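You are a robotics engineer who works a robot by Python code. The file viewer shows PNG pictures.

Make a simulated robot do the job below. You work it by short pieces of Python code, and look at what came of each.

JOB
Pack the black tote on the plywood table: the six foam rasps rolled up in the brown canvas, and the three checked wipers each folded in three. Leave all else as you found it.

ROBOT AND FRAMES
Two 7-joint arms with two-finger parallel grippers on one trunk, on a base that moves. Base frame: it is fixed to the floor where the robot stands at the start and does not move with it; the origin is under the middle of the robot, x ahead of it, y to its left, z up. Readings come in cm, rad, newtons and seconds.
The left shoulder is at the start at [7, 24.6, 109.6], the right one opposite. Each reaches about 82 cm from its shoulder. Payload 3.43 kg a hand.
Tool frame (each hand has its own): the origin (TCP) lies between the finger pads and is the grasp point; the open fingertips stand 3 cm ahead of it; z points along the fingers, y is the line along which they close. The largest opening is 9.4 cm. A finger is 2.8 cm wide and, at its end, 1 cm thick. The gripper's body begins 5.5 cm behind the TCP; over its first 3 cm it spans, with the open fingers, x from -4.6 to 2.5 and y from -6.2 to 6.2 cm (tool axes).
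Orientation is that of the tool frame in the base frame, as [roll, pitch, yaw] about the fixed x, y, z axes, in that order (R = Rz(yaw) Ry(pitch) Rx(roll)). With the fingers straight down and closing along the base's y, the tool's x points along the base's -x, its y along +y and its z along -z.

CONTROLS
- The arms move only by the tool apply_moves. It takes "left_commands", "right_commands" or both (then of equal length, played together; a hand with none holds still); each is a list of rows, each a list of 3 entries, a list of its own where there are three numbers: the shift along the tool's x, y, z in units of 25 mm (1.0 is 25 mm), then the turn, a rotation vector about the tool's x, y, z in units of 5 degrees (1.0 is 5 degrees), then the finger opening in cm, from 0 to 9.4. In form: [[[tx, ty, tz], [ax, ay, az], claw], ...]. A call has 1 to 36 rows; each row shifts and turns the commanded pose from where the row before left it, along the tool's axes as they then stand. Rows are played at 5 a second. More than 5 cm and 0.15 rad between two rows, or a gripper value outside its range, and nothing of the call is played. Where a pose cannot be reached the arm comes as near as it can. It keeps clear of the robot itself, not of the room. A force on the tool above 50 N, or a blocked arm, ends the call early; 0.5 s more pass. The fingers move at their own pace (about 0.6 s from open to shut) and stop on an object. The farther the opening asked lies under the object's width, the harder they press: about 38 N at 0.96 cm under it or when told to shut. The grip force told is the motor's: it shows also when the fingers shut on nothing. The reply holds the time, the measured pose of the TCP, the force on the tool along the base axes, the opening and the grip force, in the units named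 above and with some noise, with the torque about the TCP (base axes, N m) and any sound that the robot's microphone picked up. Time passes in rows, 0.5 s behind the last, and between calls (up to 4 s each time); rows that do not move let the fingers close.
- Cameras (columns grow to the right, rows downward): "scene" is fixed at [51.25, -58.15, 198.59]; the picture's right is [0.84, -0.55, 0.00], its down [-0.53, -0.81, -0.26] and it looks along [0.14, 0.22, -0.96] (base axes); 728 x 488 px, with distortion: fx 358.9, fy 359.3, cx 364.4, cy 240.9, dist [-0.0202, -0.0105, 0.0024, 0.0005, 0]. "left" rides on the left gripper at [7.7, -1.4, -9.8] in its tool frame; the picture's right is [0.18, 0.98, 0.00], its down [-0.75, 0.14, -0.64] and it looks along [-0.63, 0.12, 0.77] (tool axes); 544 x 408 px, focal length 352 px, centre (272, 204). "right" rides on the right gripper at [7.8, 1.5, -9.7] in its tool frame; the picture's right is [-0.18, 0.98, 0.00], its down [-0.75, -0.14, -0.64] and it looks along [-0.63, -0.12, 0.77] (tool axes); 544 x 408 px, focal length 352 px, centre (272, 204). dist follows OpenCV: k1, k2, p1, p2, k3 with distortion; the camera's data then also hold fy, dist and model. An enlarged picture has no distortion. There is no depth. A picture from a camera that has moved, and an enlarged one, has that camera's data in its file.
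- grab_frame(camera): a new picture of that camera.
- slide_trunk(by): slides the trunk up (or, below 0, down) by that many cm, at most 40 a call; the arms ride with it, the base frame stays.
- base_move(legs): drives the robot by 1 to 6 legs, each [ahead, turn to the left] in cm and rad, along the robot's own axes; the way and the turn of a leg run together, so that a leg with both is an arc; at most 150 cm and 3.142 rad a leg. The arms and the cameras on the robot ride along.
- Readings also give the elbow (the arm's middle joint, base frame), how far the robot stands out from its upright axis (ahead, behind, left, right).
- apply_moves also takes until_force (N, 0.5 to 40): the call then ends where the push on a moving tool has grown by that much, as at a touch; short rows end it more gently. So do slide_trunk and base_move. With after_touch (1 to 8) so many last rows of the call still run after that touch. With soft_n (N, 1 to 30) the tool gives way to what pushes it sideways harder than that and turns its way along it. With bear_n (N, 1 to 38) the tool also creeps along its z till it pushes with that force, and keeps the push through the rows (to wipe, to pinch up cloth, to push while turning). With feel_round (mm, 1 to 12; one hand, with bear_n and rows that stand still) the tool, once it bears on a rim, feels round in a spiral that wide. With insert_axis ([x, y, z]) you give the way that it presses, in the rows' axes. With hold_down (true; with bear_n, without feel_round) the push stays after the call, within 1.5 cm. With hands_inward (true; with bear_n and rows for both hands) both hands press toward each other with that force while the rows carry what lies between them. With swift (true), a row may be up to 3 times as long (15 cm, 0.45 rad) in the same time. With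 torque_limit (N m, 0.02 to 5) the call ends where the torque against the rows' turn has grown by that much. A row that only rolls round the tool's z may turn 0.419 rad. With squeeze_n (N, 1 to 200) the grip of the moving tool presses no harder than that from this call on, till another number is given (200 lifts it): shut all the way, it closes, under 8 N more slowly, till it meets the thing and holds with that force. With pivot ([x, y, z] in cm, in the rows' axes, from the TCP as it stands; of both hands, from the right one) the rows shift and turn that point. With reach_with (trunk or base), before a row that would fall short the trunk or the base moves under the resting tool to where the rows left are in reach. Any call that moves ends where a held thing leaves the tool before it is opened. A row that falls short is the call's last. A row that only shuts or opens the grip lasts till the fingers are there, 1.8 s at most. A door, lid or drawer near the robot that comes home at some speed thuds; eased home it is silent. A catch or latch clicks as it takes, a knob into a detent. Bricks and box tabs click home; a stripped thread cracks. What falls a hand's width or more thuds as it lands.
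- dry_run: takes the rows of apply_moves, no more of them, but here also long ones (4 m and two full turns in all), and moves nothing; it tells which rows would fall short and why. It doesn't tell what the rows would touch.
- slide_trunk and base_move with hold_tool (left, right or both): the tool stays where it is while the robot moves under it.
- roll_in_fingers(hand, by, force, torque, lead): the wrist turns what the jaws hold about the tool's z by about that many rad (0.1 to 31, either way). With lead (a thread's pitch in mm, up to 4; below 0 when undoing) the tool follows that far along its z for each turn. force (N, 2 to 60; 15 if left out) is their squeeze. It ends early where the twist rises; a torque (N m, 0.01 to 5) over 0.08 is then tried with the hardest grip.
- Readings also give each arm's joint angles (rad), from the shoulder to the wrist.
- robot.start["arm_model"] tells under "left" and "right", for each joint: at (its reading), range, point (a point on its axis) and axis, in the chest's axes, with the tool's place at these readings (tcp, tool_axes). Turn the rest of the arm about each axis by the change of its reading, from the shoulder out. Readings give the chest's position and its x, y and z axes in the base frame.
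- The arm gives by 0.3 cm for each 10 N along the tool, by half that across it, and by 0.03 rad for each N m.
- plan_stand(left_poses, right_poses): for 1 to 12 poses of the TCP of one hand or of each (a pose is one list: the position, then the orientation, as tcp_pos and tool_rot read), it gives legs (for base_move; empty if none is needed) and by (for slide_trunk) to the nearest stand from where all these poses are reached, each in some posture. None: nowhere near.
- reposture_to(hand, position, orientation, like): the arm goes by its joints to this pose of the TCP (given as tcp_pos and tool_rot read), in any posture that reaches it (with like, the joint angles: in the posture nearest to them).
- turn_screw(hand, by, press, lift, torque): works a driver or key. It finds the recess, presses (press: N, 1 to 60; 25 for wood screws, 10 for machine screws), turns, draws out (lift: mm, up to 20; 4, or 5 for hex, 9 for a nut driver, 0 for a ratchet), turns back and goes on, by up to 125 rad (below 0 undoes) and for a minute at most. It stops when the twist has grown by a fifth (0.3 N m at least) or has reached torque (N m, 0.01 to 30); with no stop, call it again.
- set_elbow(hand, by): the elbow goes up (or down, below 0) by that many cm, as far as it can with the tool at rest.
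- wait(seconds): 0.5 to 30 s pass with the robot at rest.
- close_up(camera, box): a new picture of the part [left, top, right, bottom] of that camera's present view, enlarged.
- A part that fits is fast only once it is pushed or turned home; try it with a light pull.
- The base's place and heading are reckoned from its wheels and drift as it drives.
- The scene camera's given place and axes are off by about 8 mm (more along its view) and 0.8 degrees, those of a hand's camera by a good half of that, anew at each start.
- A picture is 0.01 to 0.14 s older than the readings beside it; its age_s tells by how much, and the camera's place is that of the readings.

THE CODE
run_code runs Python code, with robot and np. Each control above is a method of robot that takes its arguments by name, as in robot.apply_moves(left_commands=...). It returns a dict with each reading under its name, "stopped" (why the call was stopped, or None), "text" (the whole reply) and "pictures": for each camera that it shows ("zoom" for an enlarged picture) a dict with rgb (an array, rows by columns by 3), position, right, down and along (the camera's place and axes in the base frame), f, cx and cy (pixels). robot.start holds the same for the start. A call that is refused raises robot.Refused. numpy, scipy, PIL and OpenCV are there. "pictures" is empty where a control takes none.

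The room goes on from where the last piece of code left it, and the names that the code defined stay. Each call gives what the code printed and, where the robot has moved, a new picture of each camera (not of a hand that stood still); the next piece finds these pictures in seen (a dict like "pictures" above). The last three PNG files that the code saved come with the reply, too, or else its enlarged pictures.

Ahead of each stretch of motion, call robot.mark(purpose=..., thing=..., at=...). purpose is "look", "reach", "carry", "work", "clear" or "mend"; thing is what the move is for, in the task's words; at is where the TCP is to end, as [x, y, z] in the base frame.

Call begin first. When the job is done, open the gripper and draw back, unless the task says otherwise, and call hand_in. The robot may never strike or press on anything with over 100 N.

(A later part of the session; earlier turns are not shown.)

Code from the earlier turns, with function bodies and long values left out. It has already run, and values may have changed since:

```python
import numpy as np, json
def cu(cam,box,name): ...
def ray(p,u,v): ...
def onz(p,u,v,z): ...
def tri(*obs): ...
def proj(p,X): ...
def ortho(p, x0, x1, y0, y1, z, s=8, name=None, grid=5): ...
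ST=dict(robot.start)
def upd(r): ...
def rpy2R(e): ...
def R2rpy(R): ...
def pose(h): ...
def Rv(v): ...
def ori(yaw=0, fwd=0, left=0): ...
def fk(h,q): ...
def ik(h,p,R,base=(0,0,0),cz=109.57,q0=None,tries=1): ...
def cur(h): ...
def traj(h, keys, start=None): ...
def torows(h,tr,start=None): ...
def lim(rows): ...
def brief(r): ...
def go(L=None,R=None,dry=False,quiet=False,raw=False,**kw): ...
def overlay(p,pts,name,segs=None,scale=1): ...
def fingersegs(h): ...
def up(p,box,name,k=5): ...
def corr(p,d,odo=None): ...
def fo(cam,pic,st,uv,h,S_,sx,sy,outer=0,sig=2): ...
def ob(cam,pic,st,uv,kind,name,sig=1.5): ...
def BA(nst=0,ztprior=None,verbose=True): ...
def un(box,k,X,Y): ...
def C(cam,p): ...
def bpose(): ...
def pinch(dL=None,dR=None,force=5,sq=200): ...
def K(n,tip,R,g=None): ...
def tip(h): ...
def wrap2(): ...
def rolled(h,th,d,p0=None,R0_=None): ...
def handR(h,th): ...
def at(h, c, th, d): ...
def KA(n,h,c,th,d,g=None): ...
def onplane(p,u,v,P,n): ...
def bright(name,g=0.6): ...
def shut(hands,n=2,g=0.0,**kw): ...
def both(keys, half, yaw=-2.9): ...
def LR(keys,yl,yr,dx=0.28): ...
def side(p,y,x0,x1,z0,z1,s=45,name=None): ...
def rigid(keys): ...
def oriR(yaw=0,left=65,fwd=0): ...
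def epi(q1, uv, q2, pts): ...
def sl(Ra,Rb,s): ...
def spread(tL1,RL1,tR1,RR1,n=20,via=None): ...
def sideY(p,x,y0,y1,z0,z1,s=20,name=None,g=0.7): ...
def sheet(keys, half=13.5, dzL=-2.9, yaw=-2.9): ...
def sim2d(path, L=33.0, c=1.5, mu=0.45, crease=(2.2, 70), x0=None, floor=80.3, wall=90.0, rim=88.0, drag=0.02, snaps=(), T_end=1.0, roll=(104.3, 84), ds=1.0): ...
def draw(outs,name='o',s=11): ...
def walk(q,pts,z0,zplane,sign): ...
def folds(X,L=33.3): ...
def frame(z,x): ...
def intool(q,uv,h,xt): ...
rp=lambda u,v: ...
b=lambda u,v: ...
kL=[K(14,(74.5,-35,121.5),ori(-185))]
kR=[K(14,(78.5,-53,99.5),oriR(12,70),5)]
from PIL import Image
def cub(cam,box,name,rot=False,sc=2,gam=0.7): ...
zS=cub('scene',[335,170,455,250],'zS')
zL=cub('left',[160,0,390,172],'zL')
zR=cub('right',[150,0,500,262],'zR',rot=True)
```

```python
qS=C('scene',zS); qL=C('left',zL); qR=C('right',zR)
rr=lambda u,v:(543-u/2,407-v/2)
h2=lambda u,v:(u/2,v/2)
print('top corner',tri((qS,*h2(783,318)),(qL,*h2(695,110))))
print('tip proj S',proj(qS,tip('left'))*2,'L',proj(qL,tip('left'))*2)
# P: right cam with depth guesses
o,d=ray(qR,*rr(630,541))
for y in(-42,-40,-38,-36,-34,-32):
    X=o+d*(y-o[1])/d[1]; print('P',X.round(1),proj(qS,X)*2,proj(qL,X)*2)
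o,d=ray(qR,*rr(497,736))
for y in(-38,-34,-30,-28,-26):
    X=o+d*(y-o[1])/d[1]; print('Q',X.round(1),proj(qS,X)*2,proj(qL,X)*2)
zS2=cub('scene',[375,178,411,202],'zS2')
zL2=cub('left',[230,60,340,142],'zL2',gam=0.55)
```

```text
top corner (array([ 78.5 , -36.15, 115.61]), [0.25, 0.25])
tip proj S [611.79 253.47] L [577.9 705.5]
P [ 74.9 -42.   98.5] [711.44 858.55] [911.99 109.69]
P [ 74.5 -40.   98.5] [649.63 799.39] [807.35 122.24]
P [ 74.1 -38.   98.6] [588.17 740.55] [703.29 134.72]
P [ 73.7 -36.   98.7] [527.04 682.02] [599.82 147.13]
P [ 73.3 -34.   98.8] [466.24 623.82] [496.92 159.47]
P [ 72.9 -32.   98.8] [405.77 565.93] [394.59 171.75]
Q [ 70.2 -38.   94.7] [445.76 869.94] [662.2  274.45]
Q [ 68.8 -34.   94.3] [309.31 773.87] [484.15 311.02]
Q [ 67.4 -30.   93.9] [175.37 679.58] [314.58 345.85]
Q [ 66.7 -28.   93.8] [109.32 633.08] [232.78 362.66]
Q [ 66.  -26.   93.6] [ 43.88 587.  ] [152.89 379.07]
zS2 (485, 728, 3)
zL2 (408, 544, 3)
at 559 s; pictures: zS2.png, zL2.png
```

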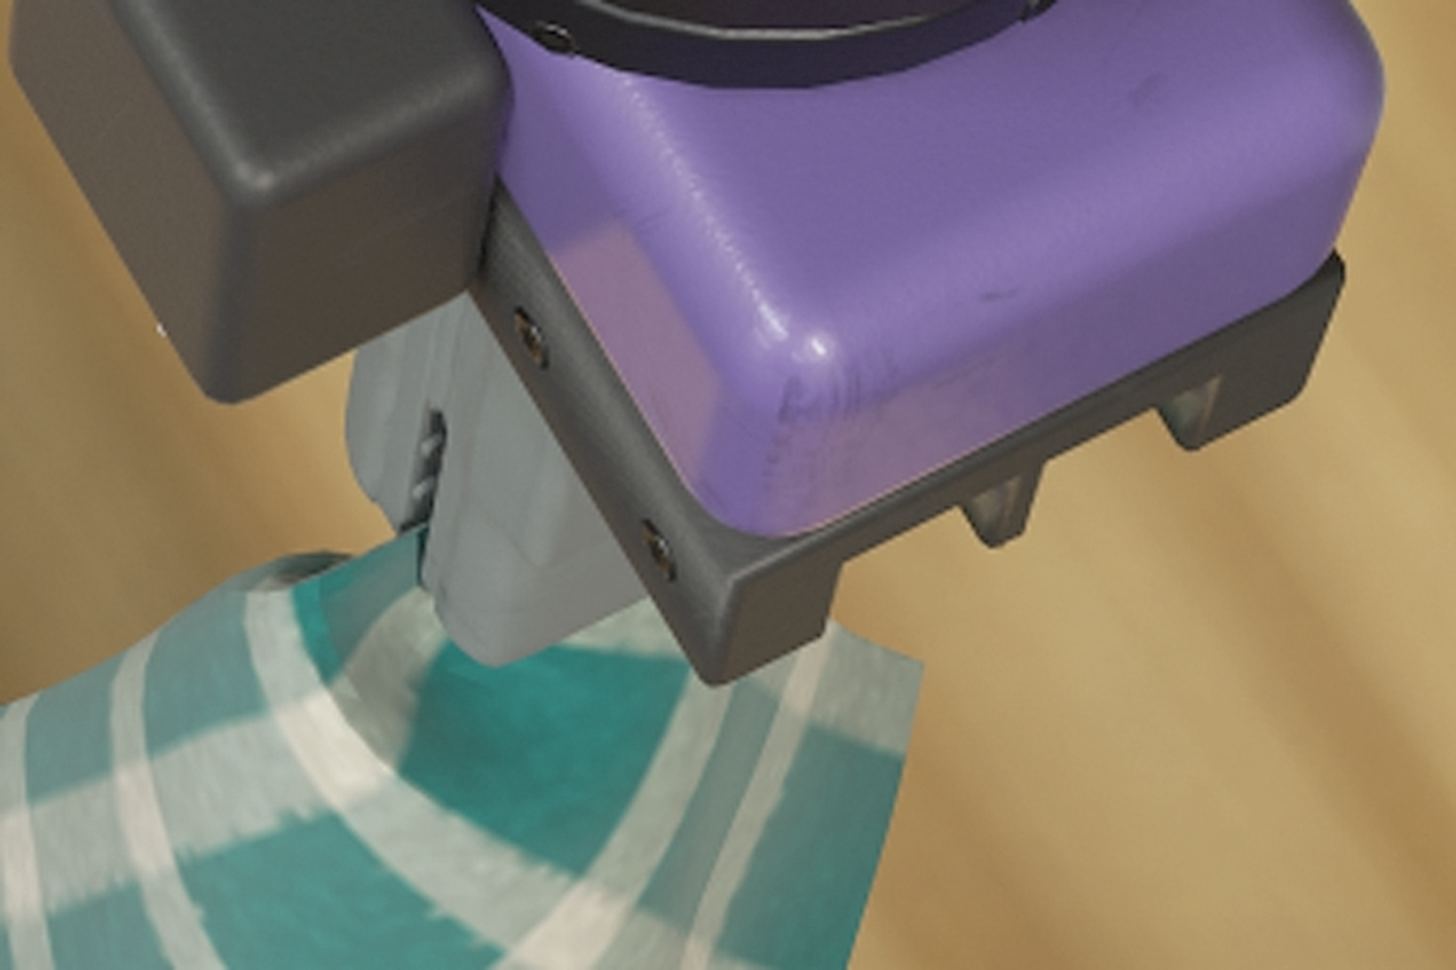

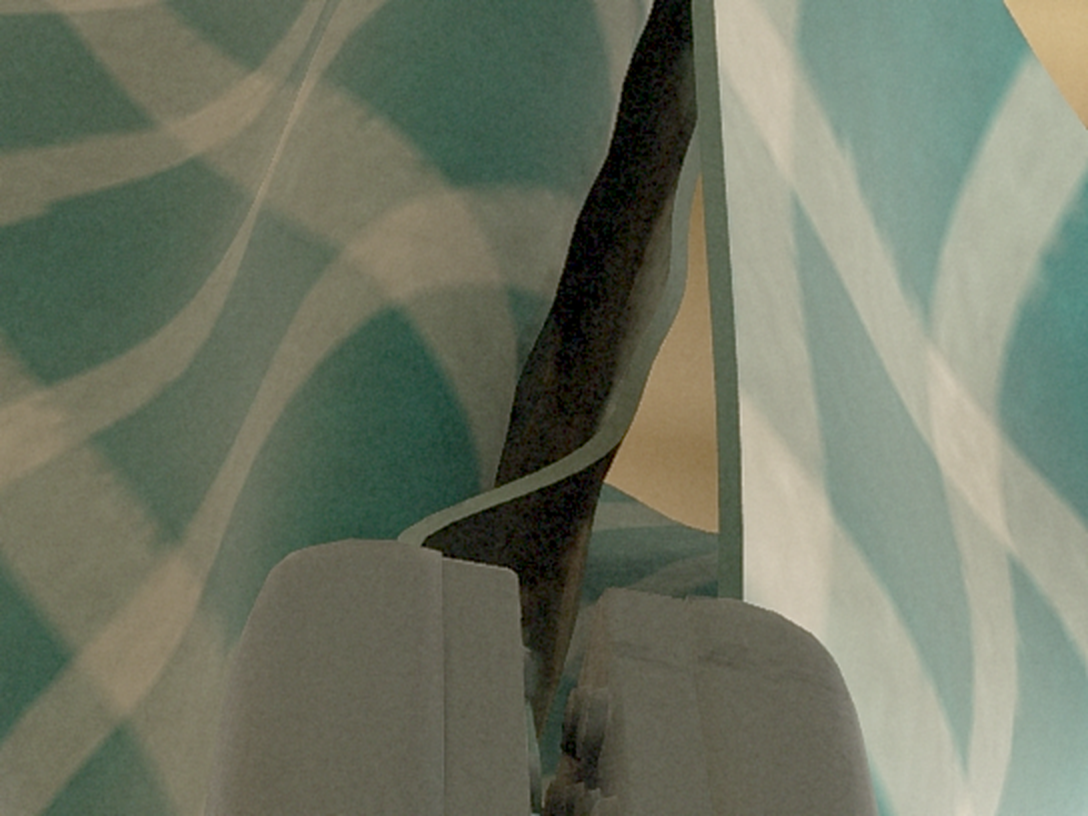

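```python
for nm,a,b in [('A',(783,318),(695,110)),('AD1',(741,470),(841,335)),('AD2',(725,612),(962,478)),('AP1',(740,312),(672,270)),('11',(688,445),(790,485)),('21',(640,435),(790,720)),('12',(640,590),(885,635))]:
    X,e=tri((qS,*h2(*a)),(qL,*h2(*b))); print(nm,X.round(2),e)
for h in('left','right'):
    print(h,ST[h+'_joint angles'],[np.round(j['range'],2).tolist() for j in robot.start['arm_model'][h]['joints']] if 'joints' in robot.start['arm_model'][h] else robot.start['arm_model'][h])
print(ST)
```

```text
er_force: 0.1\nright_joint angles: [2.548, 0.059, -1.447, 2.039, 1.026, -1.262, -1.44]\nright_elbow: [23.4, -29.3, 133.2]\ntrunk travel left (down, up): [-67.6, 16.4]\nrobot x, y, heading: [0.35, -0.01, 0.002]\nstands out: [54.0, 27.0, 35.0, 66.0]\nchest position: [0.01, -0.02, 109.57]\nchest axes: [[1.0, 0.0, -0.0001], [0.0, 1.0, 0.0002], [0.0001, -0.0002, 1.0]]', 'time': 558.9, 'left_tcp_pos': [74.79, -35.1, 124.38], 'left_tool_rot': [-3.138, 0.009, -0.087], 'left_ft_force': [-0.6, -0.9, 0.5], 'left_wrist_torque': [0.1, -0.09, 0.04], 'left_gripper_width': 0.19, 'left_gripper_force': 38.1, 'left_joint angles': [2.573, 0.899, 1.506, 1.883, 0.487, -2.735, -0.848], 'left_elbow': [62.5, -8.7, 126.9], 'right_tcp_pos': [78.8, -55.67, 100.68], 'right_tool_rot': [3.138, 1.222, -1.368], 'right_ft_force': [0.9, 3.3, 0.4], 'right_wrist_torque': [-0.2, 0.12, 0.18], 'right_gripper_width': 4.98, 'right_gripper_force': 0.0, 'right_joint angles': [1.597, 1.04, 1.459, 2.218, -0.314, -0.773, -1.035], 'right_elbow': [66.3, -102.4, 110.0], 'trunk travel left (down, up)': [-67.8, 16.2], 'robot x, y, heading': [43.95, -53.74, -0.025], 'stands out': [46.0, 27.0, 52.0, 55.0], 'chest position': [43.28, -53.73, 109.84], 'chest axes': [[0.9997, -0.0245, -0.0001], [0.0245, 0.9997, 0.0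], [0.0001, 0.0, 1.0]], 'pictures': {'scene': {'position': array([ 51.25, -58.15, 198.59]), 'right': array([ 0.84, -0.55,  0.  ]), 'down': array([-0.53, -0.81, -0.26]), 'along': array([ 0.14,  0.22, -0.96]), 'f': 358.9, 'cx': 364.4, 'cy': 240.9, 'fy': 359.3, 'dist': array([-0.02, -0.01,  0.  ,  0.  ,  0.  ]), 'model': 'radial', 'age_s': 0.061, 'rgb': array([[[168, 169, 149],
        [169, 170, 149],
        [166, 168, 146],
        ...,
        [193, 192, 175],
        [192, 190, 174],
        [192, 191, 173]],

       [[168, 168, 147],
        [168, 169, 147],
        [168, 169, 147],
        ...,
        [193, 192, 174],
        [192, 190, 173],
        [192, 190, 173]],

       [[169, 169, 147],
        [168, 169, 147],
        [169, 169, 147],
        ...,
        [193, 192, 174],
        [193, 192, 174],
        [192, 191, 173]],

       ...,

       [[  5,   5,   3],
        [  5,   5,   3],
        [  5,   5,   4],
        ...,
        [ 59,  39,  26],
        [ 53,  34,  21],
        [ 57,  39,  27]],

       [[  6,   6,   4],
        [  7,   6,   5],
        [  6,   5,   4],
        ...,
        [ 55,  36,  23],
        [ 55,  36,  23],
        [ 52,  32,  20]],

       [[  6,   6,   4],
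        [  6,   6,   4],
        [  6,   6,   5],
        ...,
        [ 53,  33,  22],
        [ 53,  34,  22],
        [ 51,  31,  20]]], shape=(488, 728, 3), dtype=uint8)}, 'right': {'position': array([ 10.85, -57.91, 109.9 ]), 'right': array([0.18, 0.98, 0.  ]), 'down': array([ 0.75, -0.14,  0.64]), 'along': array([ 0.63, -0.12, -0.77]), 'f': 351.5, 'cx': 272.0, 'cy': 204.0, 'age_s': 0.026, 'rgb': array([[[134, 131, 101],
        [136, 131, 102],
        [141, 135, 106],
        ...,
        [ 63,  60,  45],
        [ 62,  58,  43],
        [ 64,  60,  45]],

       [[138, 135, 106],
        [139, 134, 105],
        [141, 136, 106],
        ...,
        [ 63,  60,  45],
        [ 62,  58,  43],
        [ 62,  60,  45]],

       [[139, 133, 104],
        [140, 134, 104],
        [142, 137, 106],
        ...,
        [ 63,  60,  45],
        [ 61,  58,  42],
        [ 63,  60,  44]],

       ...,

       [[107, 105,  95],
        [106, 105,  95],
        [106, 106,  95],
        ...,
        [ 88,  73, 116],
        [ 87,  74, 115],
        [ 86,  73, 114]],

       [[107, 106,  95],
        [104, 104,  93],
        [105, 106,  95],
        ...,
        [ 90,  74, 118],
        [ 89,  75, 117],
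        [ 87,  72, 116]],

       [[109, 110,  97],
        [107, 106,  95],
        [107, 106,  94],
        ...,
        [ 90,  75, 119],
        [ 90,  76, 119],
        [ 90,  74, 118]]], shape=(408, 544, 3), dtype=uint8)}, 'left': {'position': array([ 40.  ,  -2.59, 106.34]), 'right': array([-0.19,  0.98,  0.  ]), 'down': array([0.75, 0.14, 0.64]), 'along': array([ 0.63,  0.12, -0.77]), 'f': 351.5, 'cx': 272.0, 'cy': 204.0, 'age_s': 0.042, 'rgb': array([[[220, 191, 124],
        [220, 190, 123],
        [215, 184, 118],
        ...,
        [ 48,  44,  34],
        [ 48,  44,  32],
        [ 48,  48,  33]],

       [[219, 189, 120],
        [220, 188, 120],
        [218, 187, 118],
        ...,
        [ 47,  46,  32],
        [ 48,  46,  34],
        [ 48,  47,  34]],

       [[219, 186, 118],
        [218, 186, 118],
        [216, 184, 117],
        ...,
        [ 49,  44,  31],
        [ 47,  43,  31],
        [ 46,  43,  30]],

       ...,

       [[ 79,  65, 109],
        [ 81,  65, 110],
        [ 76,  61, 106],
        ...,
        [ 50,  40,  55],
        [ 50,  37,  54],
        [ 48,  37,  54]],

       [[ 72,  58, 103],
        [ 78,  64, 110],
        [ 78,  64, 110],
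        ...,
        [ 50,  41,  57],
        [ 48,  38,  55],
        [ 47,  36,  54]],

       [[ 69,  56, 101],
        [ 77,  62, 110],
        [ 77,  63, 108],
        ...,
        [ 50,  37,  57],
        [ 52,  41,  57],
        [ 48,  40,  55]]], shape=(408, 544, 3), dtype=uint8)}}, 'arm_model': {'left': {'at': [2.07747, 0.2152, 1.16256, 1.56626, 1.62001, 1.57132, -2.42356], 'range': [[-1.15192, 2.96706], [-0.40143, 2.56563], [-2.56563, 2.56563], [0.03491, 2.51327], [-2.86234, 2.86234], [-2.86234, 2.86234], [-3.00197, 3.00197]], 'point': [[6.99, 17.73, 0.0], [6.99, 24.65, 0.0], [14.41, 26.5, 4.12], [32.8, 28.17, 12.99], [39.26, 19.23, 11.72], [47.63, -1.14, 6.04], [47.63, -1.14, 0.54]], 'axis': [[0.0, -1.0, 0.0002], [-0.4854, 0.0001, 0.8743], [-0.8541, -0.2136, -0.4742], [0.3714, 0.3877, -0.8437], [-0.3679, 0.8957, 0.2497], [0.5691, 0.6528, 0.5], [0.0002, 0.0002, 1.0]], 'slides': [False, False, False, False, False, False, False], 'tcp': [47.63, -1.14, -12.96], 'tool_axes': [[-1.0, -0.0009, 0.0002], [-0.0009, 1.0, -0.0002], [-0.0002, -0.0002, -1.0]]}, 'right': {'at': [2.54818, 0.05917, -1.44758, 2.03924, 1.02625, -1.26152, -1.4399], 'range': [[-1.15192, 2.96706], [-0.40143, 2.56563], [-2.56563, 2.56563], [0.03491, 2.51327], [-2.86234, 2.86234], [-2.86234, 2.86234], [-3.00197, 3.00197]], 'point': [[6.99, -17.69, 0.01], [6.99, -24.61, 0.01], [11.83, -25.12, 7.2], [23.35, -29.26, 23.63], [22.89, -39.92, 20.54], [18.56, -59.42, 9.67], [18.56, -59.42, 4.17]], 'axis': [[0.0, -1.0, 0.0002], [0.8291, -0.0001, -0.5591], [0.5581, -0.059, 0.8276], [0.8269, 0.1226, -0.5489], [-0.1903, -0.8574, -0.4782], [-0.8581, -0.1136, -0.5008], [0.0007, -0.0004, -1.0]], 'slides': [False, False, False, False, False, False, False], 'tcp': [18.57, -59.42, -9.33], 'tool_axes': [[-1.0, -0.0004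, -0.0007], [-0.0004, 1.0, -0.0004], [0.0007, -0.0004, -1.0]]}}, "right joints allow a turn about the tool's z of": [5.061, -2.618], 'left_mean force': [-0.62, -0.68, 0.35], 'right_mean force': [1.01, 3.33, 0.43], 'stopped in row 4 (right hand)': "the force on the tool changed by as much as was asked; the commanded pose now lies on the row's line, as far along as the tool got", 'stopped in row 5 (right hand)': "the force on the tool changed by as much as was asked; the commanded pose now lies on the row's line, as far along as the tool got", "left joints allow a turn about the tool's z of": [2.269, -4.189], 'stopped in row 11 (right hand)': "the force on the tool changed by as much as was asked; the commanded pose now lies on the row's line, as far along as the tool got", 'stopped in row 6 (right hand)': "the force on the tool changed by as much as was asked; the commanded pose now lies on the row's line, as far along as the tool got", 'stopped in row 10 (right hand)': "the force on the tool changed by as much as was asked; the commanded pose now lies on the row's line, as far along as the tool got", 'stopped in row 2 (right hand)': "the force on the tool changed by as much as was asked; the commanded pose now lies on the row's line, as far along as the tool got"}
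at 559 s; pictures: none, as the robot has not moved
```

```python
PT={}
for nm,a,b in [('A',(783,318),(695,110)),('AD1',(741,470),(841,335)),('AD2',(725,612),(962,478)),('AP1',(740,312),(672,270)),('11',(688,445),(790,485)),('21',(640,435),(790,720)),('12',(640,590),(885,635))]:
    X,e=tri((qS,*h2(*a)),(qL,*h2(*b))); PT[nm]=X; print(nm,X.round(2),e)
u=PT['AP1']-PT['A']; v=PT['AD1']-PT['A']; print(u,np.linalg.norm(u),v,np.linalg.norm(v),np.cross(u,v)/np.linalg.norm(np.cross(u,v)))
```

```text
A [ 78.5  -36.15 115.61] [0.25, 0.25]
AD1 [ 76.14 -38.24 114.86] [0.2, 0.2]
AD2 [ 74.3  -40.36 114.09] [0.25, 0.25]
AP1 [ 77.37 -35.99 117.13] [0.24, 0.24]
11 [ 75.05 -37.67 116.63] [0.19, 0.19]
21 [ 73.64 -37.66 119.25] [0.2, 0.2]
12 [ 72.78 -39.43 115.63] [0.18, 0.18]
[-1.13  0.16  1.52] 1.8973806222247462 [-2.36 -2.09 -0.75] 3.238510656979485 [ 0.51 -0.73  0.45]
at 559 s; pictures: none, as the robot has not moved
```

```python
tL=tip('left'); TH=-105
Rz_=Rv([0,0,np.radians(TH)])
uu=np.array([-0.55,0.1,0.82]); vv=PT['AD1']-PT['A']; vv/=np.linalg.norm(vv); uu-=vv*(uu@vv); uu/=np.linalg.norm(uu)
A1=tL+Rz_@(PT['A']-tL); u1=Rz_@uu; v1=Rz_@vv
a=np.radians(12); zR_=np.cos(a)*v1+np.sin(a)*u1
RA=frame(zR_,-u1); tA=A1+1.4*u1+1.4*v1
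print(A1,u1,v1,tA); print(RA)
kL=[K(7,tL,ori(-185+TH/2)),K(7,tL,ori(-185+TH))]
kR=[K(14,tA-6.5*RA[:,2],RA,3.0)]
go(L=kL,R=kR,dry=True)
go(L=kL,R=kR+[K(4,tA,RA)],dry=True)
```

```text
[ 72.77 -38.42 115.61] [0.31 0.38 0.87] [-0.44  0.87 -0.23] [ 72.59 -36.66 116.5 ]
[[-0.39 -0.85 -0.36]
 [-0.2  -0.31  0.93]
 [-0.9   0.44 -0.04]]
{'left_commands': array([0.06, 0.13]), 'right_commands': array([1.82, 0.04])} 14 every row is in reach
{'left_commands': array([0.06, 0.13]), 'right_commands': array([2.01, 0.04])} 18 every row is in reach
at 559 s; pictures: scene
```

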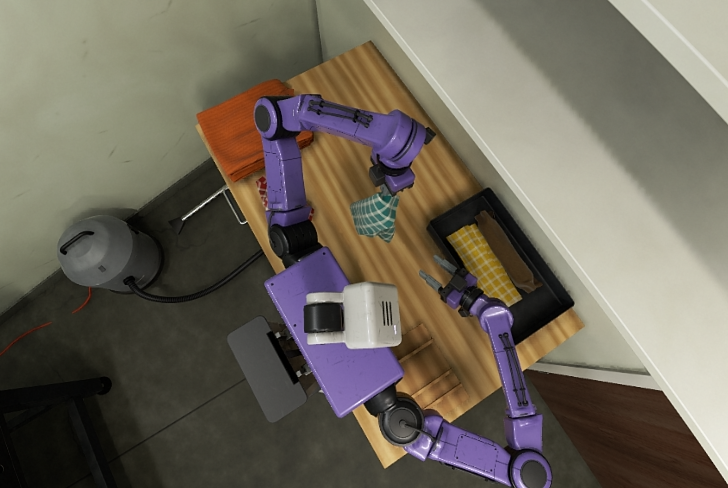

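```python
robot.mark(purpose='reach',thing='teal checked wiper, its corner',at=[float(x) for x in (tA-3*RA[:,2]).round(1)])
r=go(L=kL,R=kR)
zS=cub('scene',[335,165,455,245],'zS')
zL=cub('left',[160,0,390,172],'zL')
zR=cub('right',[150,20,430,230],'zR',rot=True)
```

```text
t 562.6 stopped: None
  left [75.04, -35.2, 124.29] [3.131, 0.0, -1.918] F [-0.6, -0.3, 0.3] w 0.19 37.8 q [2.508, 0.895, 1.574, 1.876, 0.524, -2.8, -2.599]
  right [75.7, -45.47, 117.1] [1.669, 1.122, -2.681] F [1.5, 3.6, 0.9] w 2.98 0.1 q [1.696, 0.682, 1.688, 2.066, 0.089, -0.684, -0.656]
  ["left joints allow a turn about the tool's z of: [0.349, -6.109]", "right joints allow a turn about the tool's z of: [4.363, -3.316]"]
zS (485, 728, 3)
zL (408, 544, 3)
zR (408, 544, 3)
at 564 s; pictures: scene, right, left, zS.png, zL.png, zR.png
```

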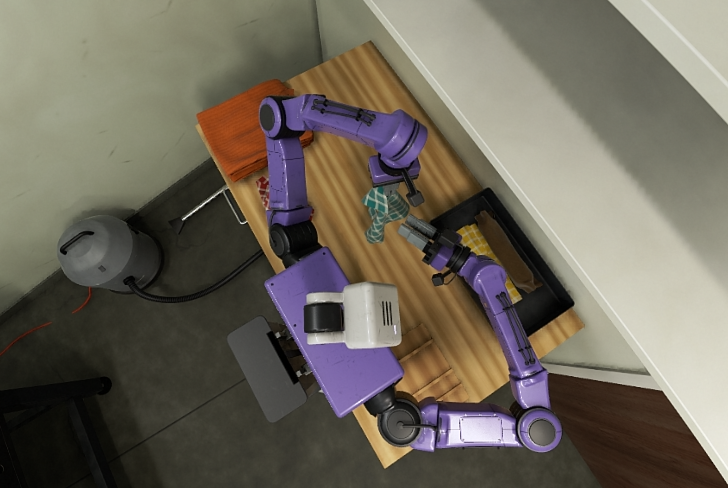

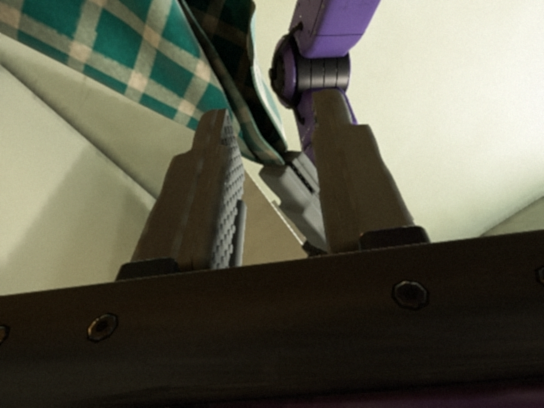

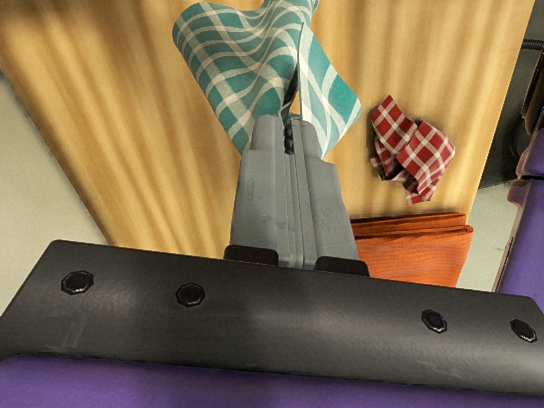

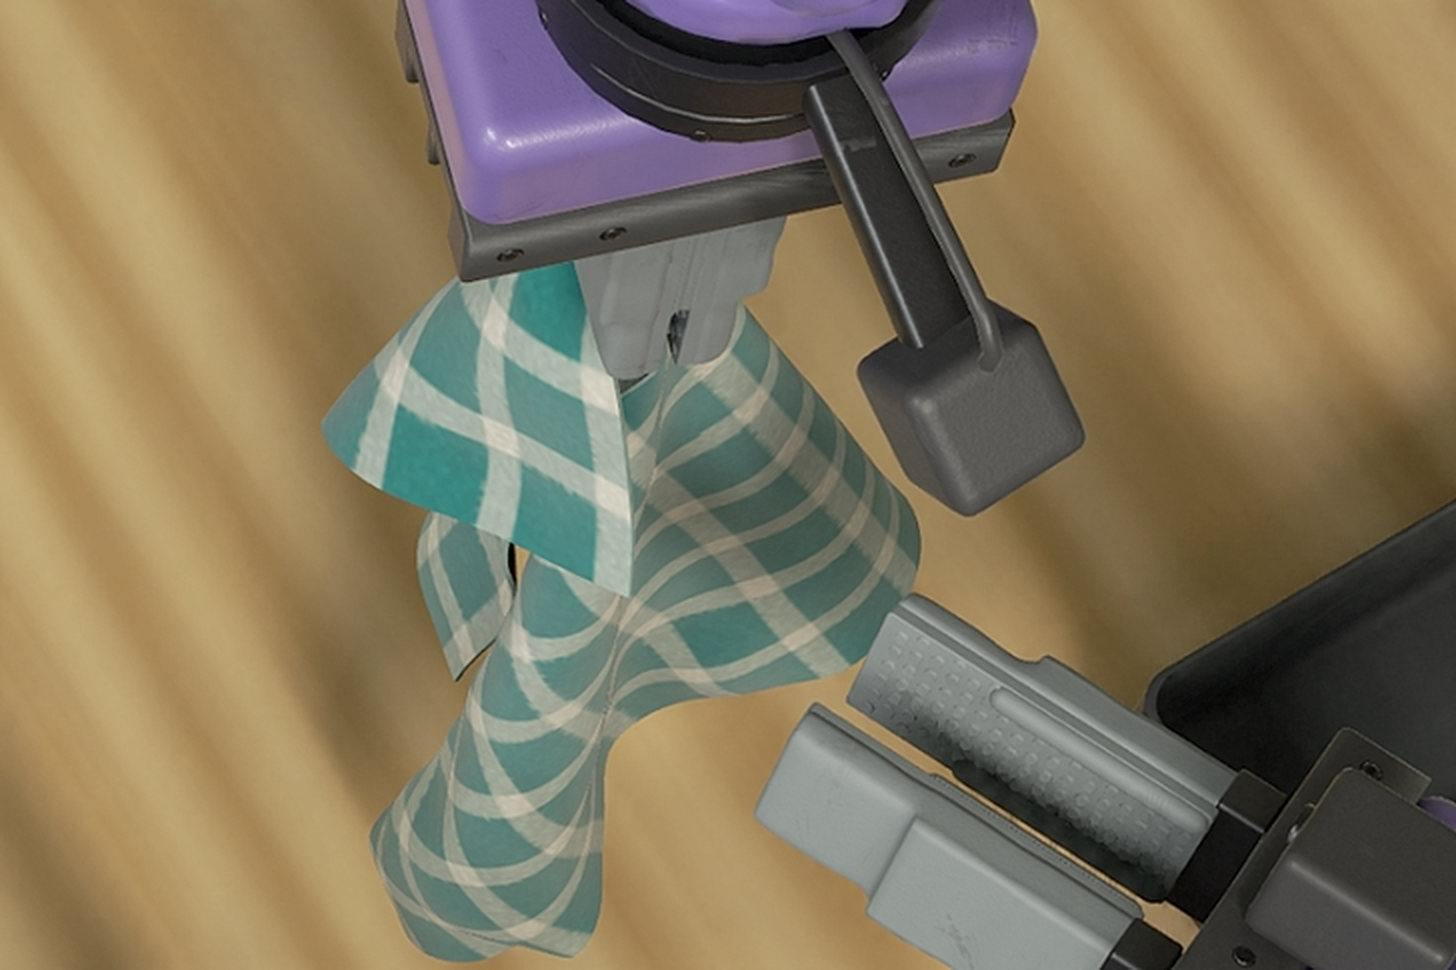

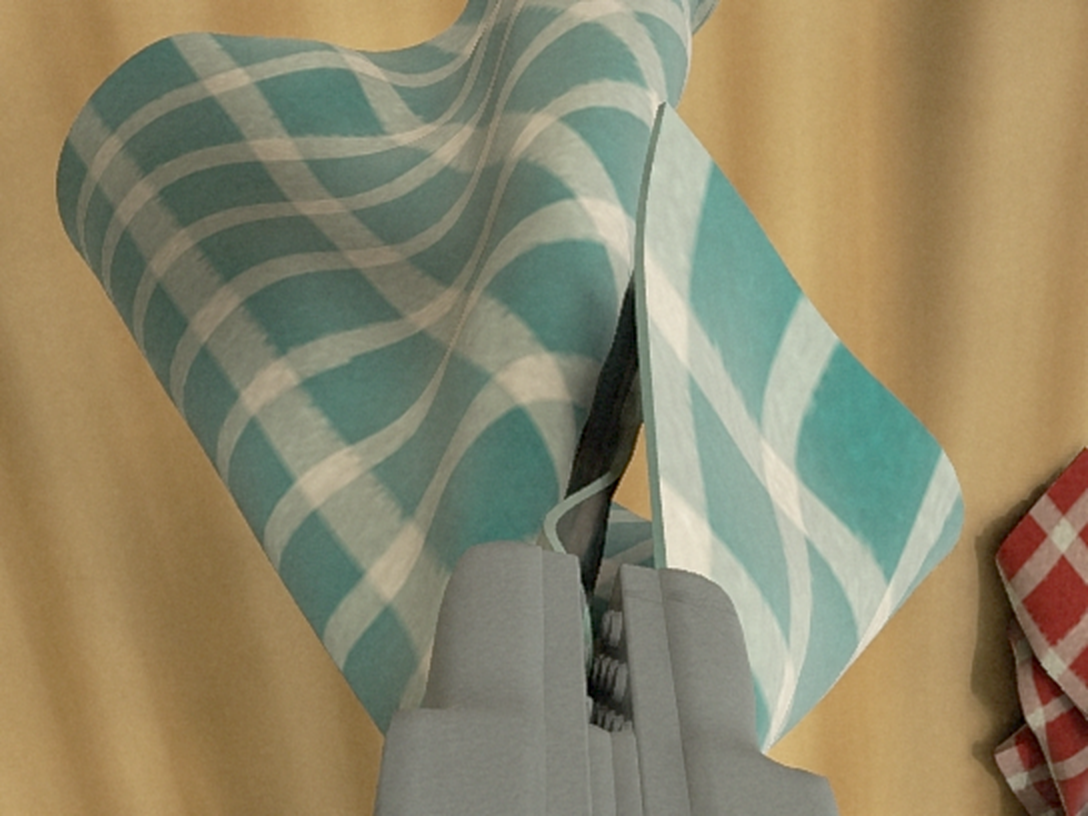

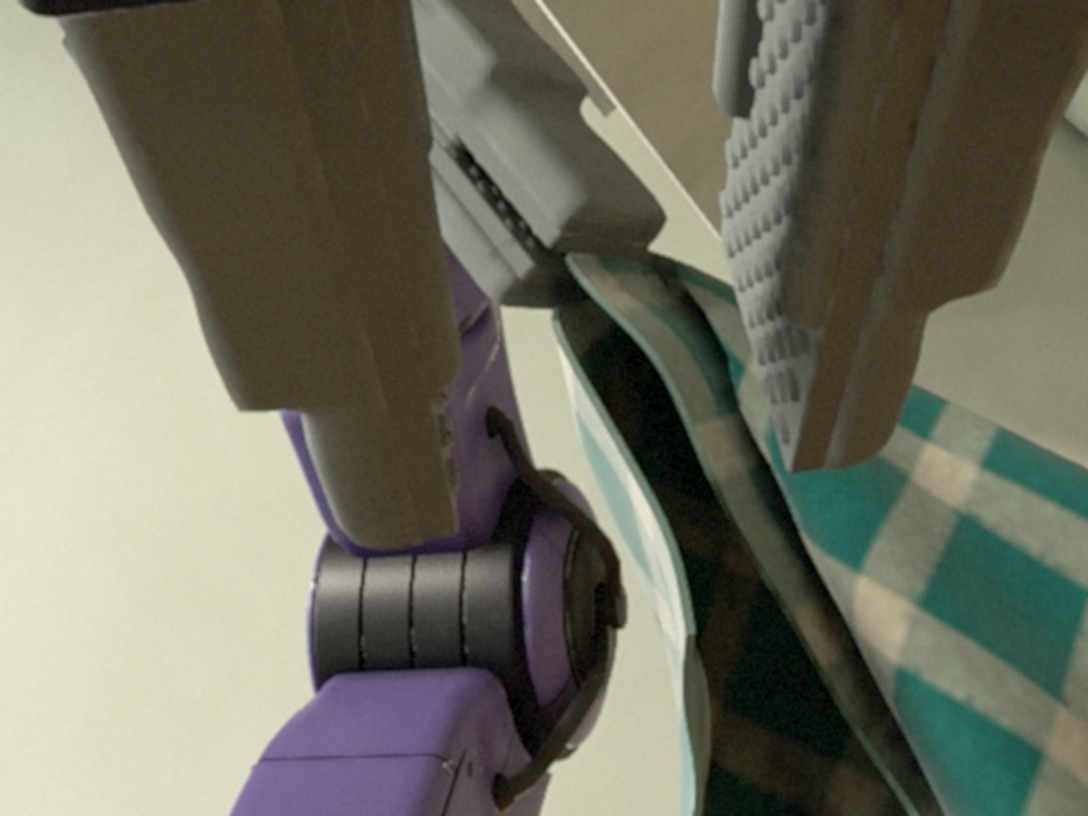

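```python
qS=C('scene',zS); qL=C('left',zL); qR=C('right',zR)
A,e=tri((qS,*h2(628,595)),(qL,*h2(663,103)),(qR,*rr(690,636))); print(A,e,tri((qL,*h2(663,103)),(qR,*rr(690,636))))
p,R=pose('right'); t=tip('right')
for nm,a,b in [('A',(628,595),(663,103)),('AD1',(495,538),(820,318)),('AP1',(628,507),(645,272)),('AP2',(620,400),(660,490)),('11',(500,435),(772,478))]:
    X,e=tri((qS,*h2(*a)),(qL,*h2(*b))); PT[nm]=X; print(nm,X.round(2),e,'tool',(R.T@(X-t)).round(2),'R px',np.array([1086,814])-2*proj(qR,X))
for uv in [(690,636),(680,570),(635,465),(555,318)]:
    X,e,w=epi(qR,rr(*uv),qL,[h2(663,103),h2(648,170),h2(640,250),h2(645,370),h2(658,570)]); print(uv,X.round(2),e,(R.T@(X-t)).round(2))
print('P edge')
for uv in [(570,258),(660,370),(715,480),(800,640)]:
    X,e,w=epi(qR,rr(*uv),qL,[h2(560,550),h2(548,520),h2(612,478),h2(630,440),h2(640,300)]); print(uv,X.round(2),e,(R.T@(X-t)).round(2))
```

```text
[ 73.39 -38.39 115.19] [0.08, 0.09, 0.17] (array([ 73.35, -38.4 , 115.17]), [0.13, 0.13])
A [ 73.48 -38.37 115.14] [0.01, 0.01] tool [ 1.26 -1.17  4.5 ] R px [708.77 623.66]
AD1 [ 71.95 -35.83 114.97] [0.01, 0.01] tool [ 1.51 -0.74  7.42] R px [670.25 724.11]
AP1 [ 73.91 -37.43 117.42] [0.02, 0.02] tool [-1.14 -0.85  5.12] R px [641.86 465.89]
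AP2 [ 74.12 -36.46 120.42] [0.14, 0.14] tool [-4.11 -0.03  5.82] R px [548.77 313.82]
11 [ 72.8  -34.64 116.6 ] [0.13, 0.13] tool [-0.51 -1.13  8.15] R px [665.44 590.99]
(690, 636) [ 73.35 -38.4  115.17] 0.13 [ 1.29 -1.04  4.52]
(680, 570) [ 73.59 -38.34 115.85] 0.0 [ 0.58 -0.97  4.46]
(635, 465) [ 73.89 -37.87 117.35] 0.0 [-0.99 -0.72  4.72]
(555, 318) [ 74.14 -36.29 120.38] 0.0 [-4.12 -0.11  5.97]
P edge
(570, 258) [ 74.9  -36.71 120.78] 0.0 [-4.69 -0.46  5.28]
(660, 370) [ 74.85 -35.87 118.81] 0.0 [-3.06 -1.52  6.17]
(715, 480) [ 74.44 -35.39 117.16] 0.0 [-1.51 -2.04  6.84]
(800, 640) [ 74.02 -35.83 114.67] 0.0 [ 0.98 -2.62  6.68]
at 564 s; pictures: none, as the robot has not moved
```

```python
p,R=cur('right'); t=p+3*R[:,2]
tg=tip('right')+R@np.array([-0.1,-0.87,6.05])
r=go(R=[K(2,tg-3.0*R[:,2],R,2.0),K(3,tg,R,2.0)])
zS=cub('scene',[365,185,425,225],'zS')
zL=cub('left',[200,0,400,150],'zL')
zR=cub('right',[190,50,370,185],'zR',rot=True)
```

```text
t 565.5 stopped: None
  left [75.05, -35.19, 124.31] [3.131, 0.002, -1.918] F [-0.4, -0.5, 0.6] w 0.19 38.1 q [2.51, 0.895, 1.573, 1.876, 0.524, -2.8, -2.597]
  right [73.97, -39.49, 116.74] [1.667, 1.122, -2.681] F [1.1, 3.5, 1.0] w 1.98 0.0 q [1.719, 0.49, 1.662, 2.012, 0.037, -0.524, -0.698]
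  ["right joints allow a turn about the tool's z of: [4.363, -3.316]"]
zS (485, 728, 3)
zL (408, 544, 3)
zR (408, 544, 3)
at 565 s; pictures: scene, right, zS.png, zL.png, zR.png
```

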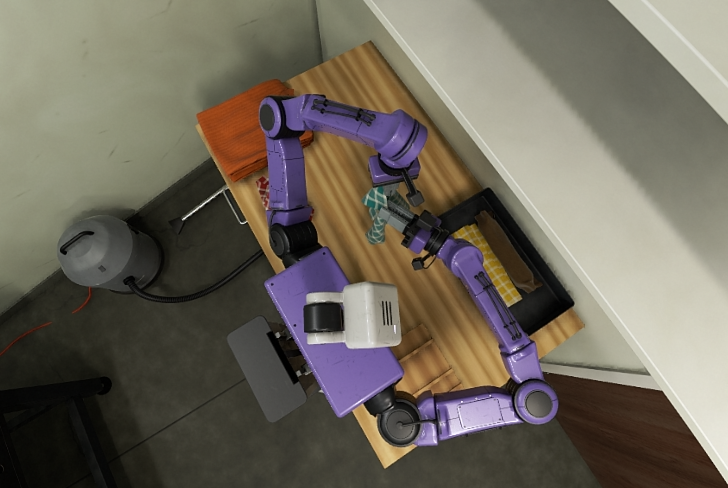

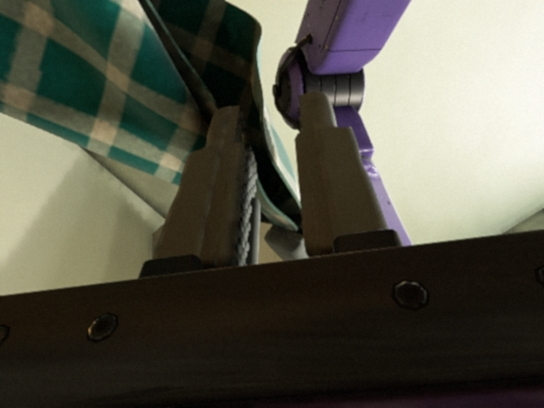

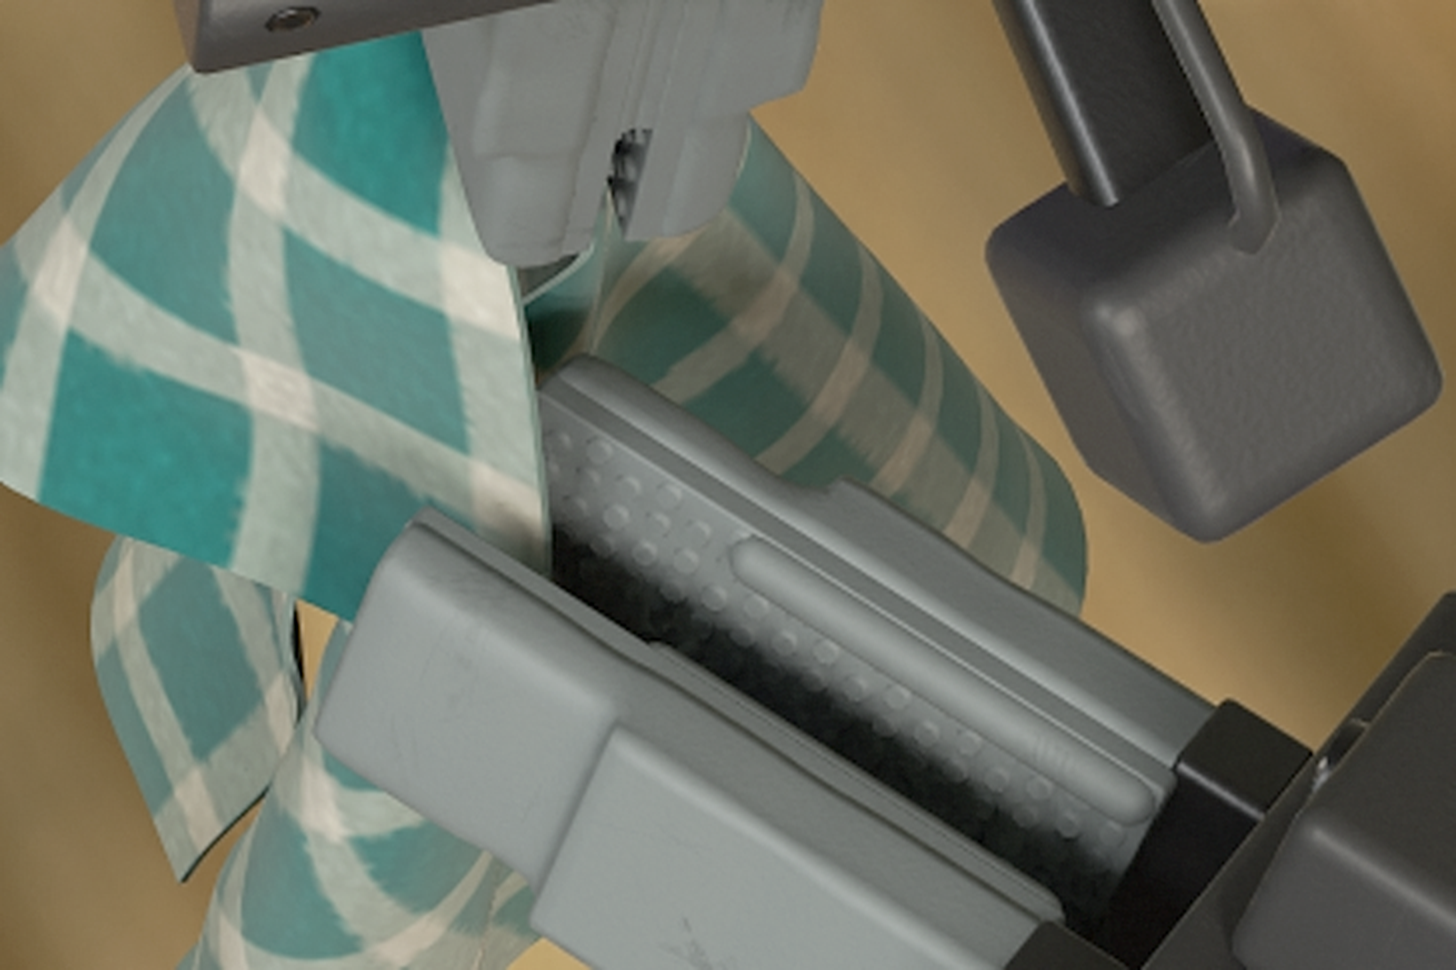

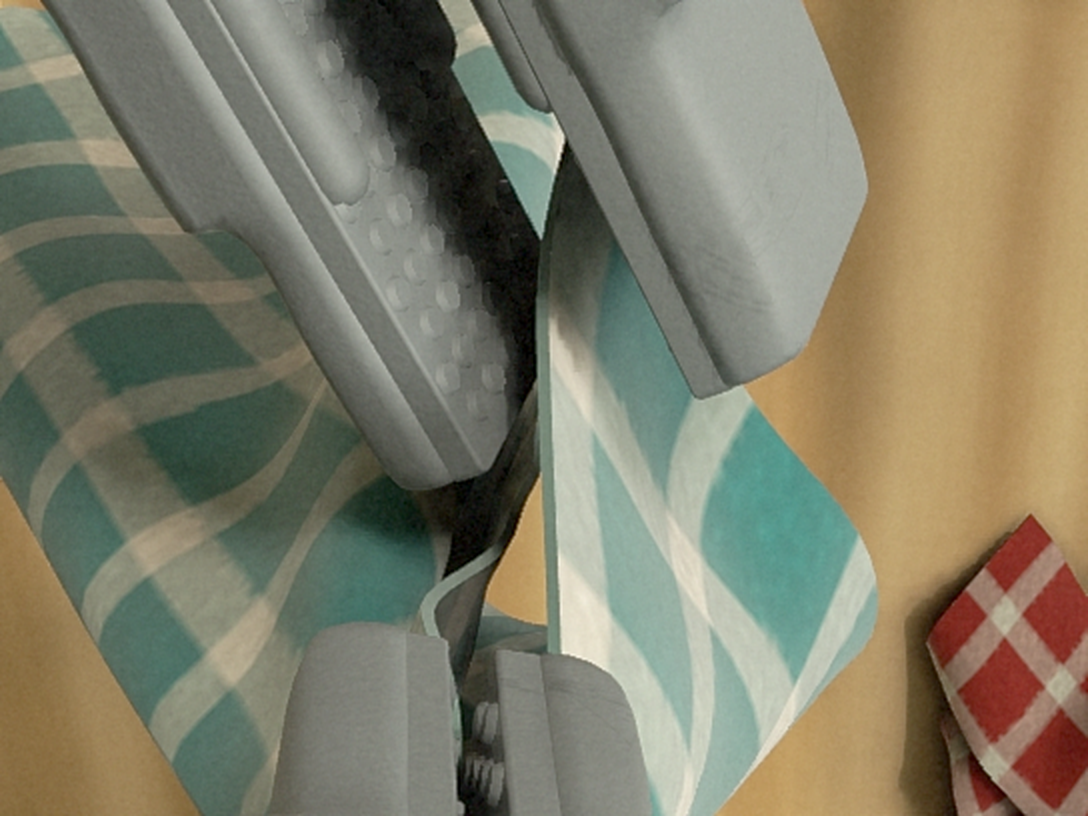

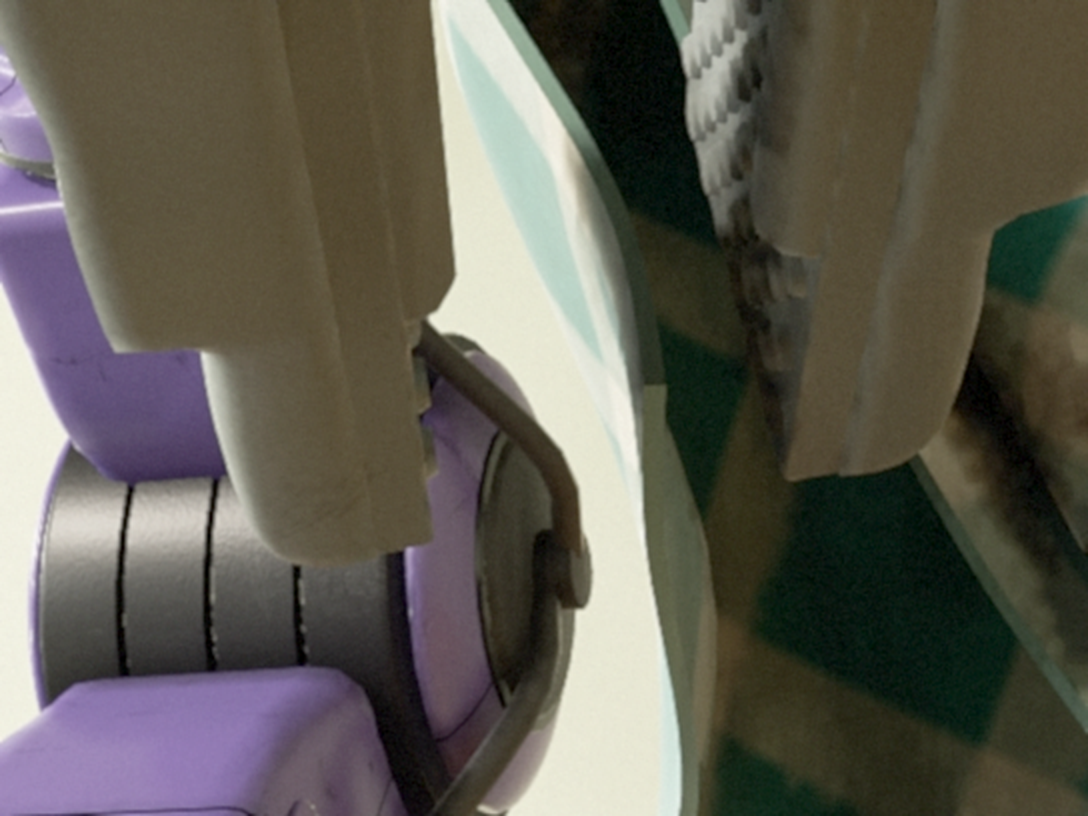

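```python
robot.mark(purpose='reach',thing='teal checked wiper, its corner',at=[float(x) for x in pose('right')[0]])
shut(['right'],n=2)
def oriL(yaw=0,right=70,fwd=0): return Rv([0,0,np.radians(yaw)])@ori(-90,fwd,-right)
def sm(u): u=min(max(u,0),1); return 3*u*u-2*u**3
from scipy.interpolate import CubicSpline
tL0=tip('left'); tR0=tip('right'); RR0=cur('right')[1]
N=28
csL=CubicSpline([0,0.25,0.6,1],[tL0,[79,-30,120],[81.5,-26,110],[79,-31,95]],bc_type='natural')
csR=CubicSpline([0,0.3,0.7,1],[tR0,[74.2,-43,118],[75,-48.5,120.6],[75,-50,121]],bc_type='natural')
kL=[];kR=[]
for i in range(1,N+1):
    s=i/N
    kL.append(K(1,csL(s),Rv([0,0,np.radians(-10*s)])@ori(-290+200*s,0,-70*sm((s-0.25)/0.75)),3.0))
    kR.append(K(1,csR(s),sl(RR0,ori(90),sm((s-0.1)/0.8)),0))
go(L=kL,R=kR,dry=True)
```

```text
[('right', 0.19, 37.9, [1.2, 3.4, 1.0])] None
{'left_commands': array([1.6 , 0.15]), 'right_commands': array([0.82, 0.1 ])} 28 every row is in reach
at 566 s; pictures: scene, right
```

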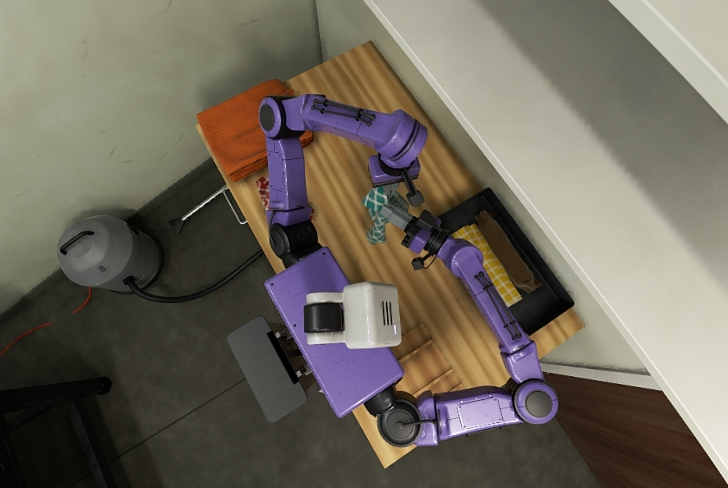

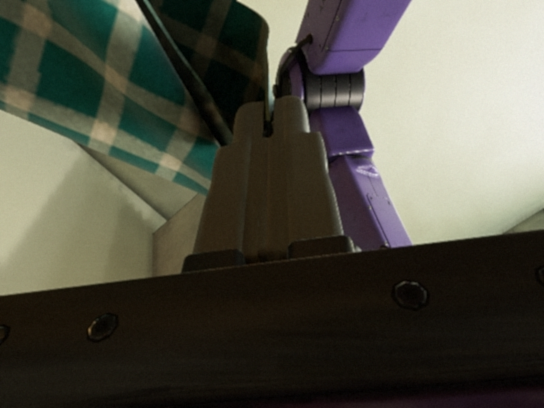

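```python
N=30; kL=[K(2,tL0,cur('left')[1],3.0)];kR=[K(2,tR0,RR0,0)]
for i in range(1,N+1):
    s=i/N
    kL.append(K(1,csL(s),Rv([0,0,np.radians(-10*s)])@ori(-290+200*s,0,-70*sm((s-0.25)/0.75)),3.0))
    kR.append(K(1,csR(s),sl(RR0,ori(90),sm((s-0.1)/0.8)),0))
robot.mark(purpose='reach',thing='teal checked wiper, its second corner',at=[79,-28,96])
r=go(L=kL,R=kR,squeeze_n=200)
zS=cub('scene',[330,190,450,270],'zS')
zL=cub('left',[100,0,460,270],'zL',rot=True)
zR=cub('right',[120,0,420,225],'zR')
```

```text
t 573.2 stopped: None
  left [79.5, -28.21, 95.94] [-3.124, 1.22, 1.412] F [0.3, -4.2, -0.3] w 2.99 0.0 q [2.234, 1.726, 0.742, 2.054, -0.035, -1.578, -1.122]
  right [74.68, -50.03, 124.2] [3.14, 0.003, -1.573] F [0.3, 0.9, -0.9] w 0.19 37.8 q [2.717, 0.155, 1.333, 1.464, 0.271, -2.107, 0.372]
  ["left joints allow a turn about the tool's z of: [2.443, -4.189]", "right joints allow a turn about the tool's z of: [2.793, -4.363]"]
zS (485, 728, 3)
zL (408, 544, 3)
zR (408, 544, 3)
at 574 s; pictures: scene, right, left, zS.png, zL.png, zR.png
```

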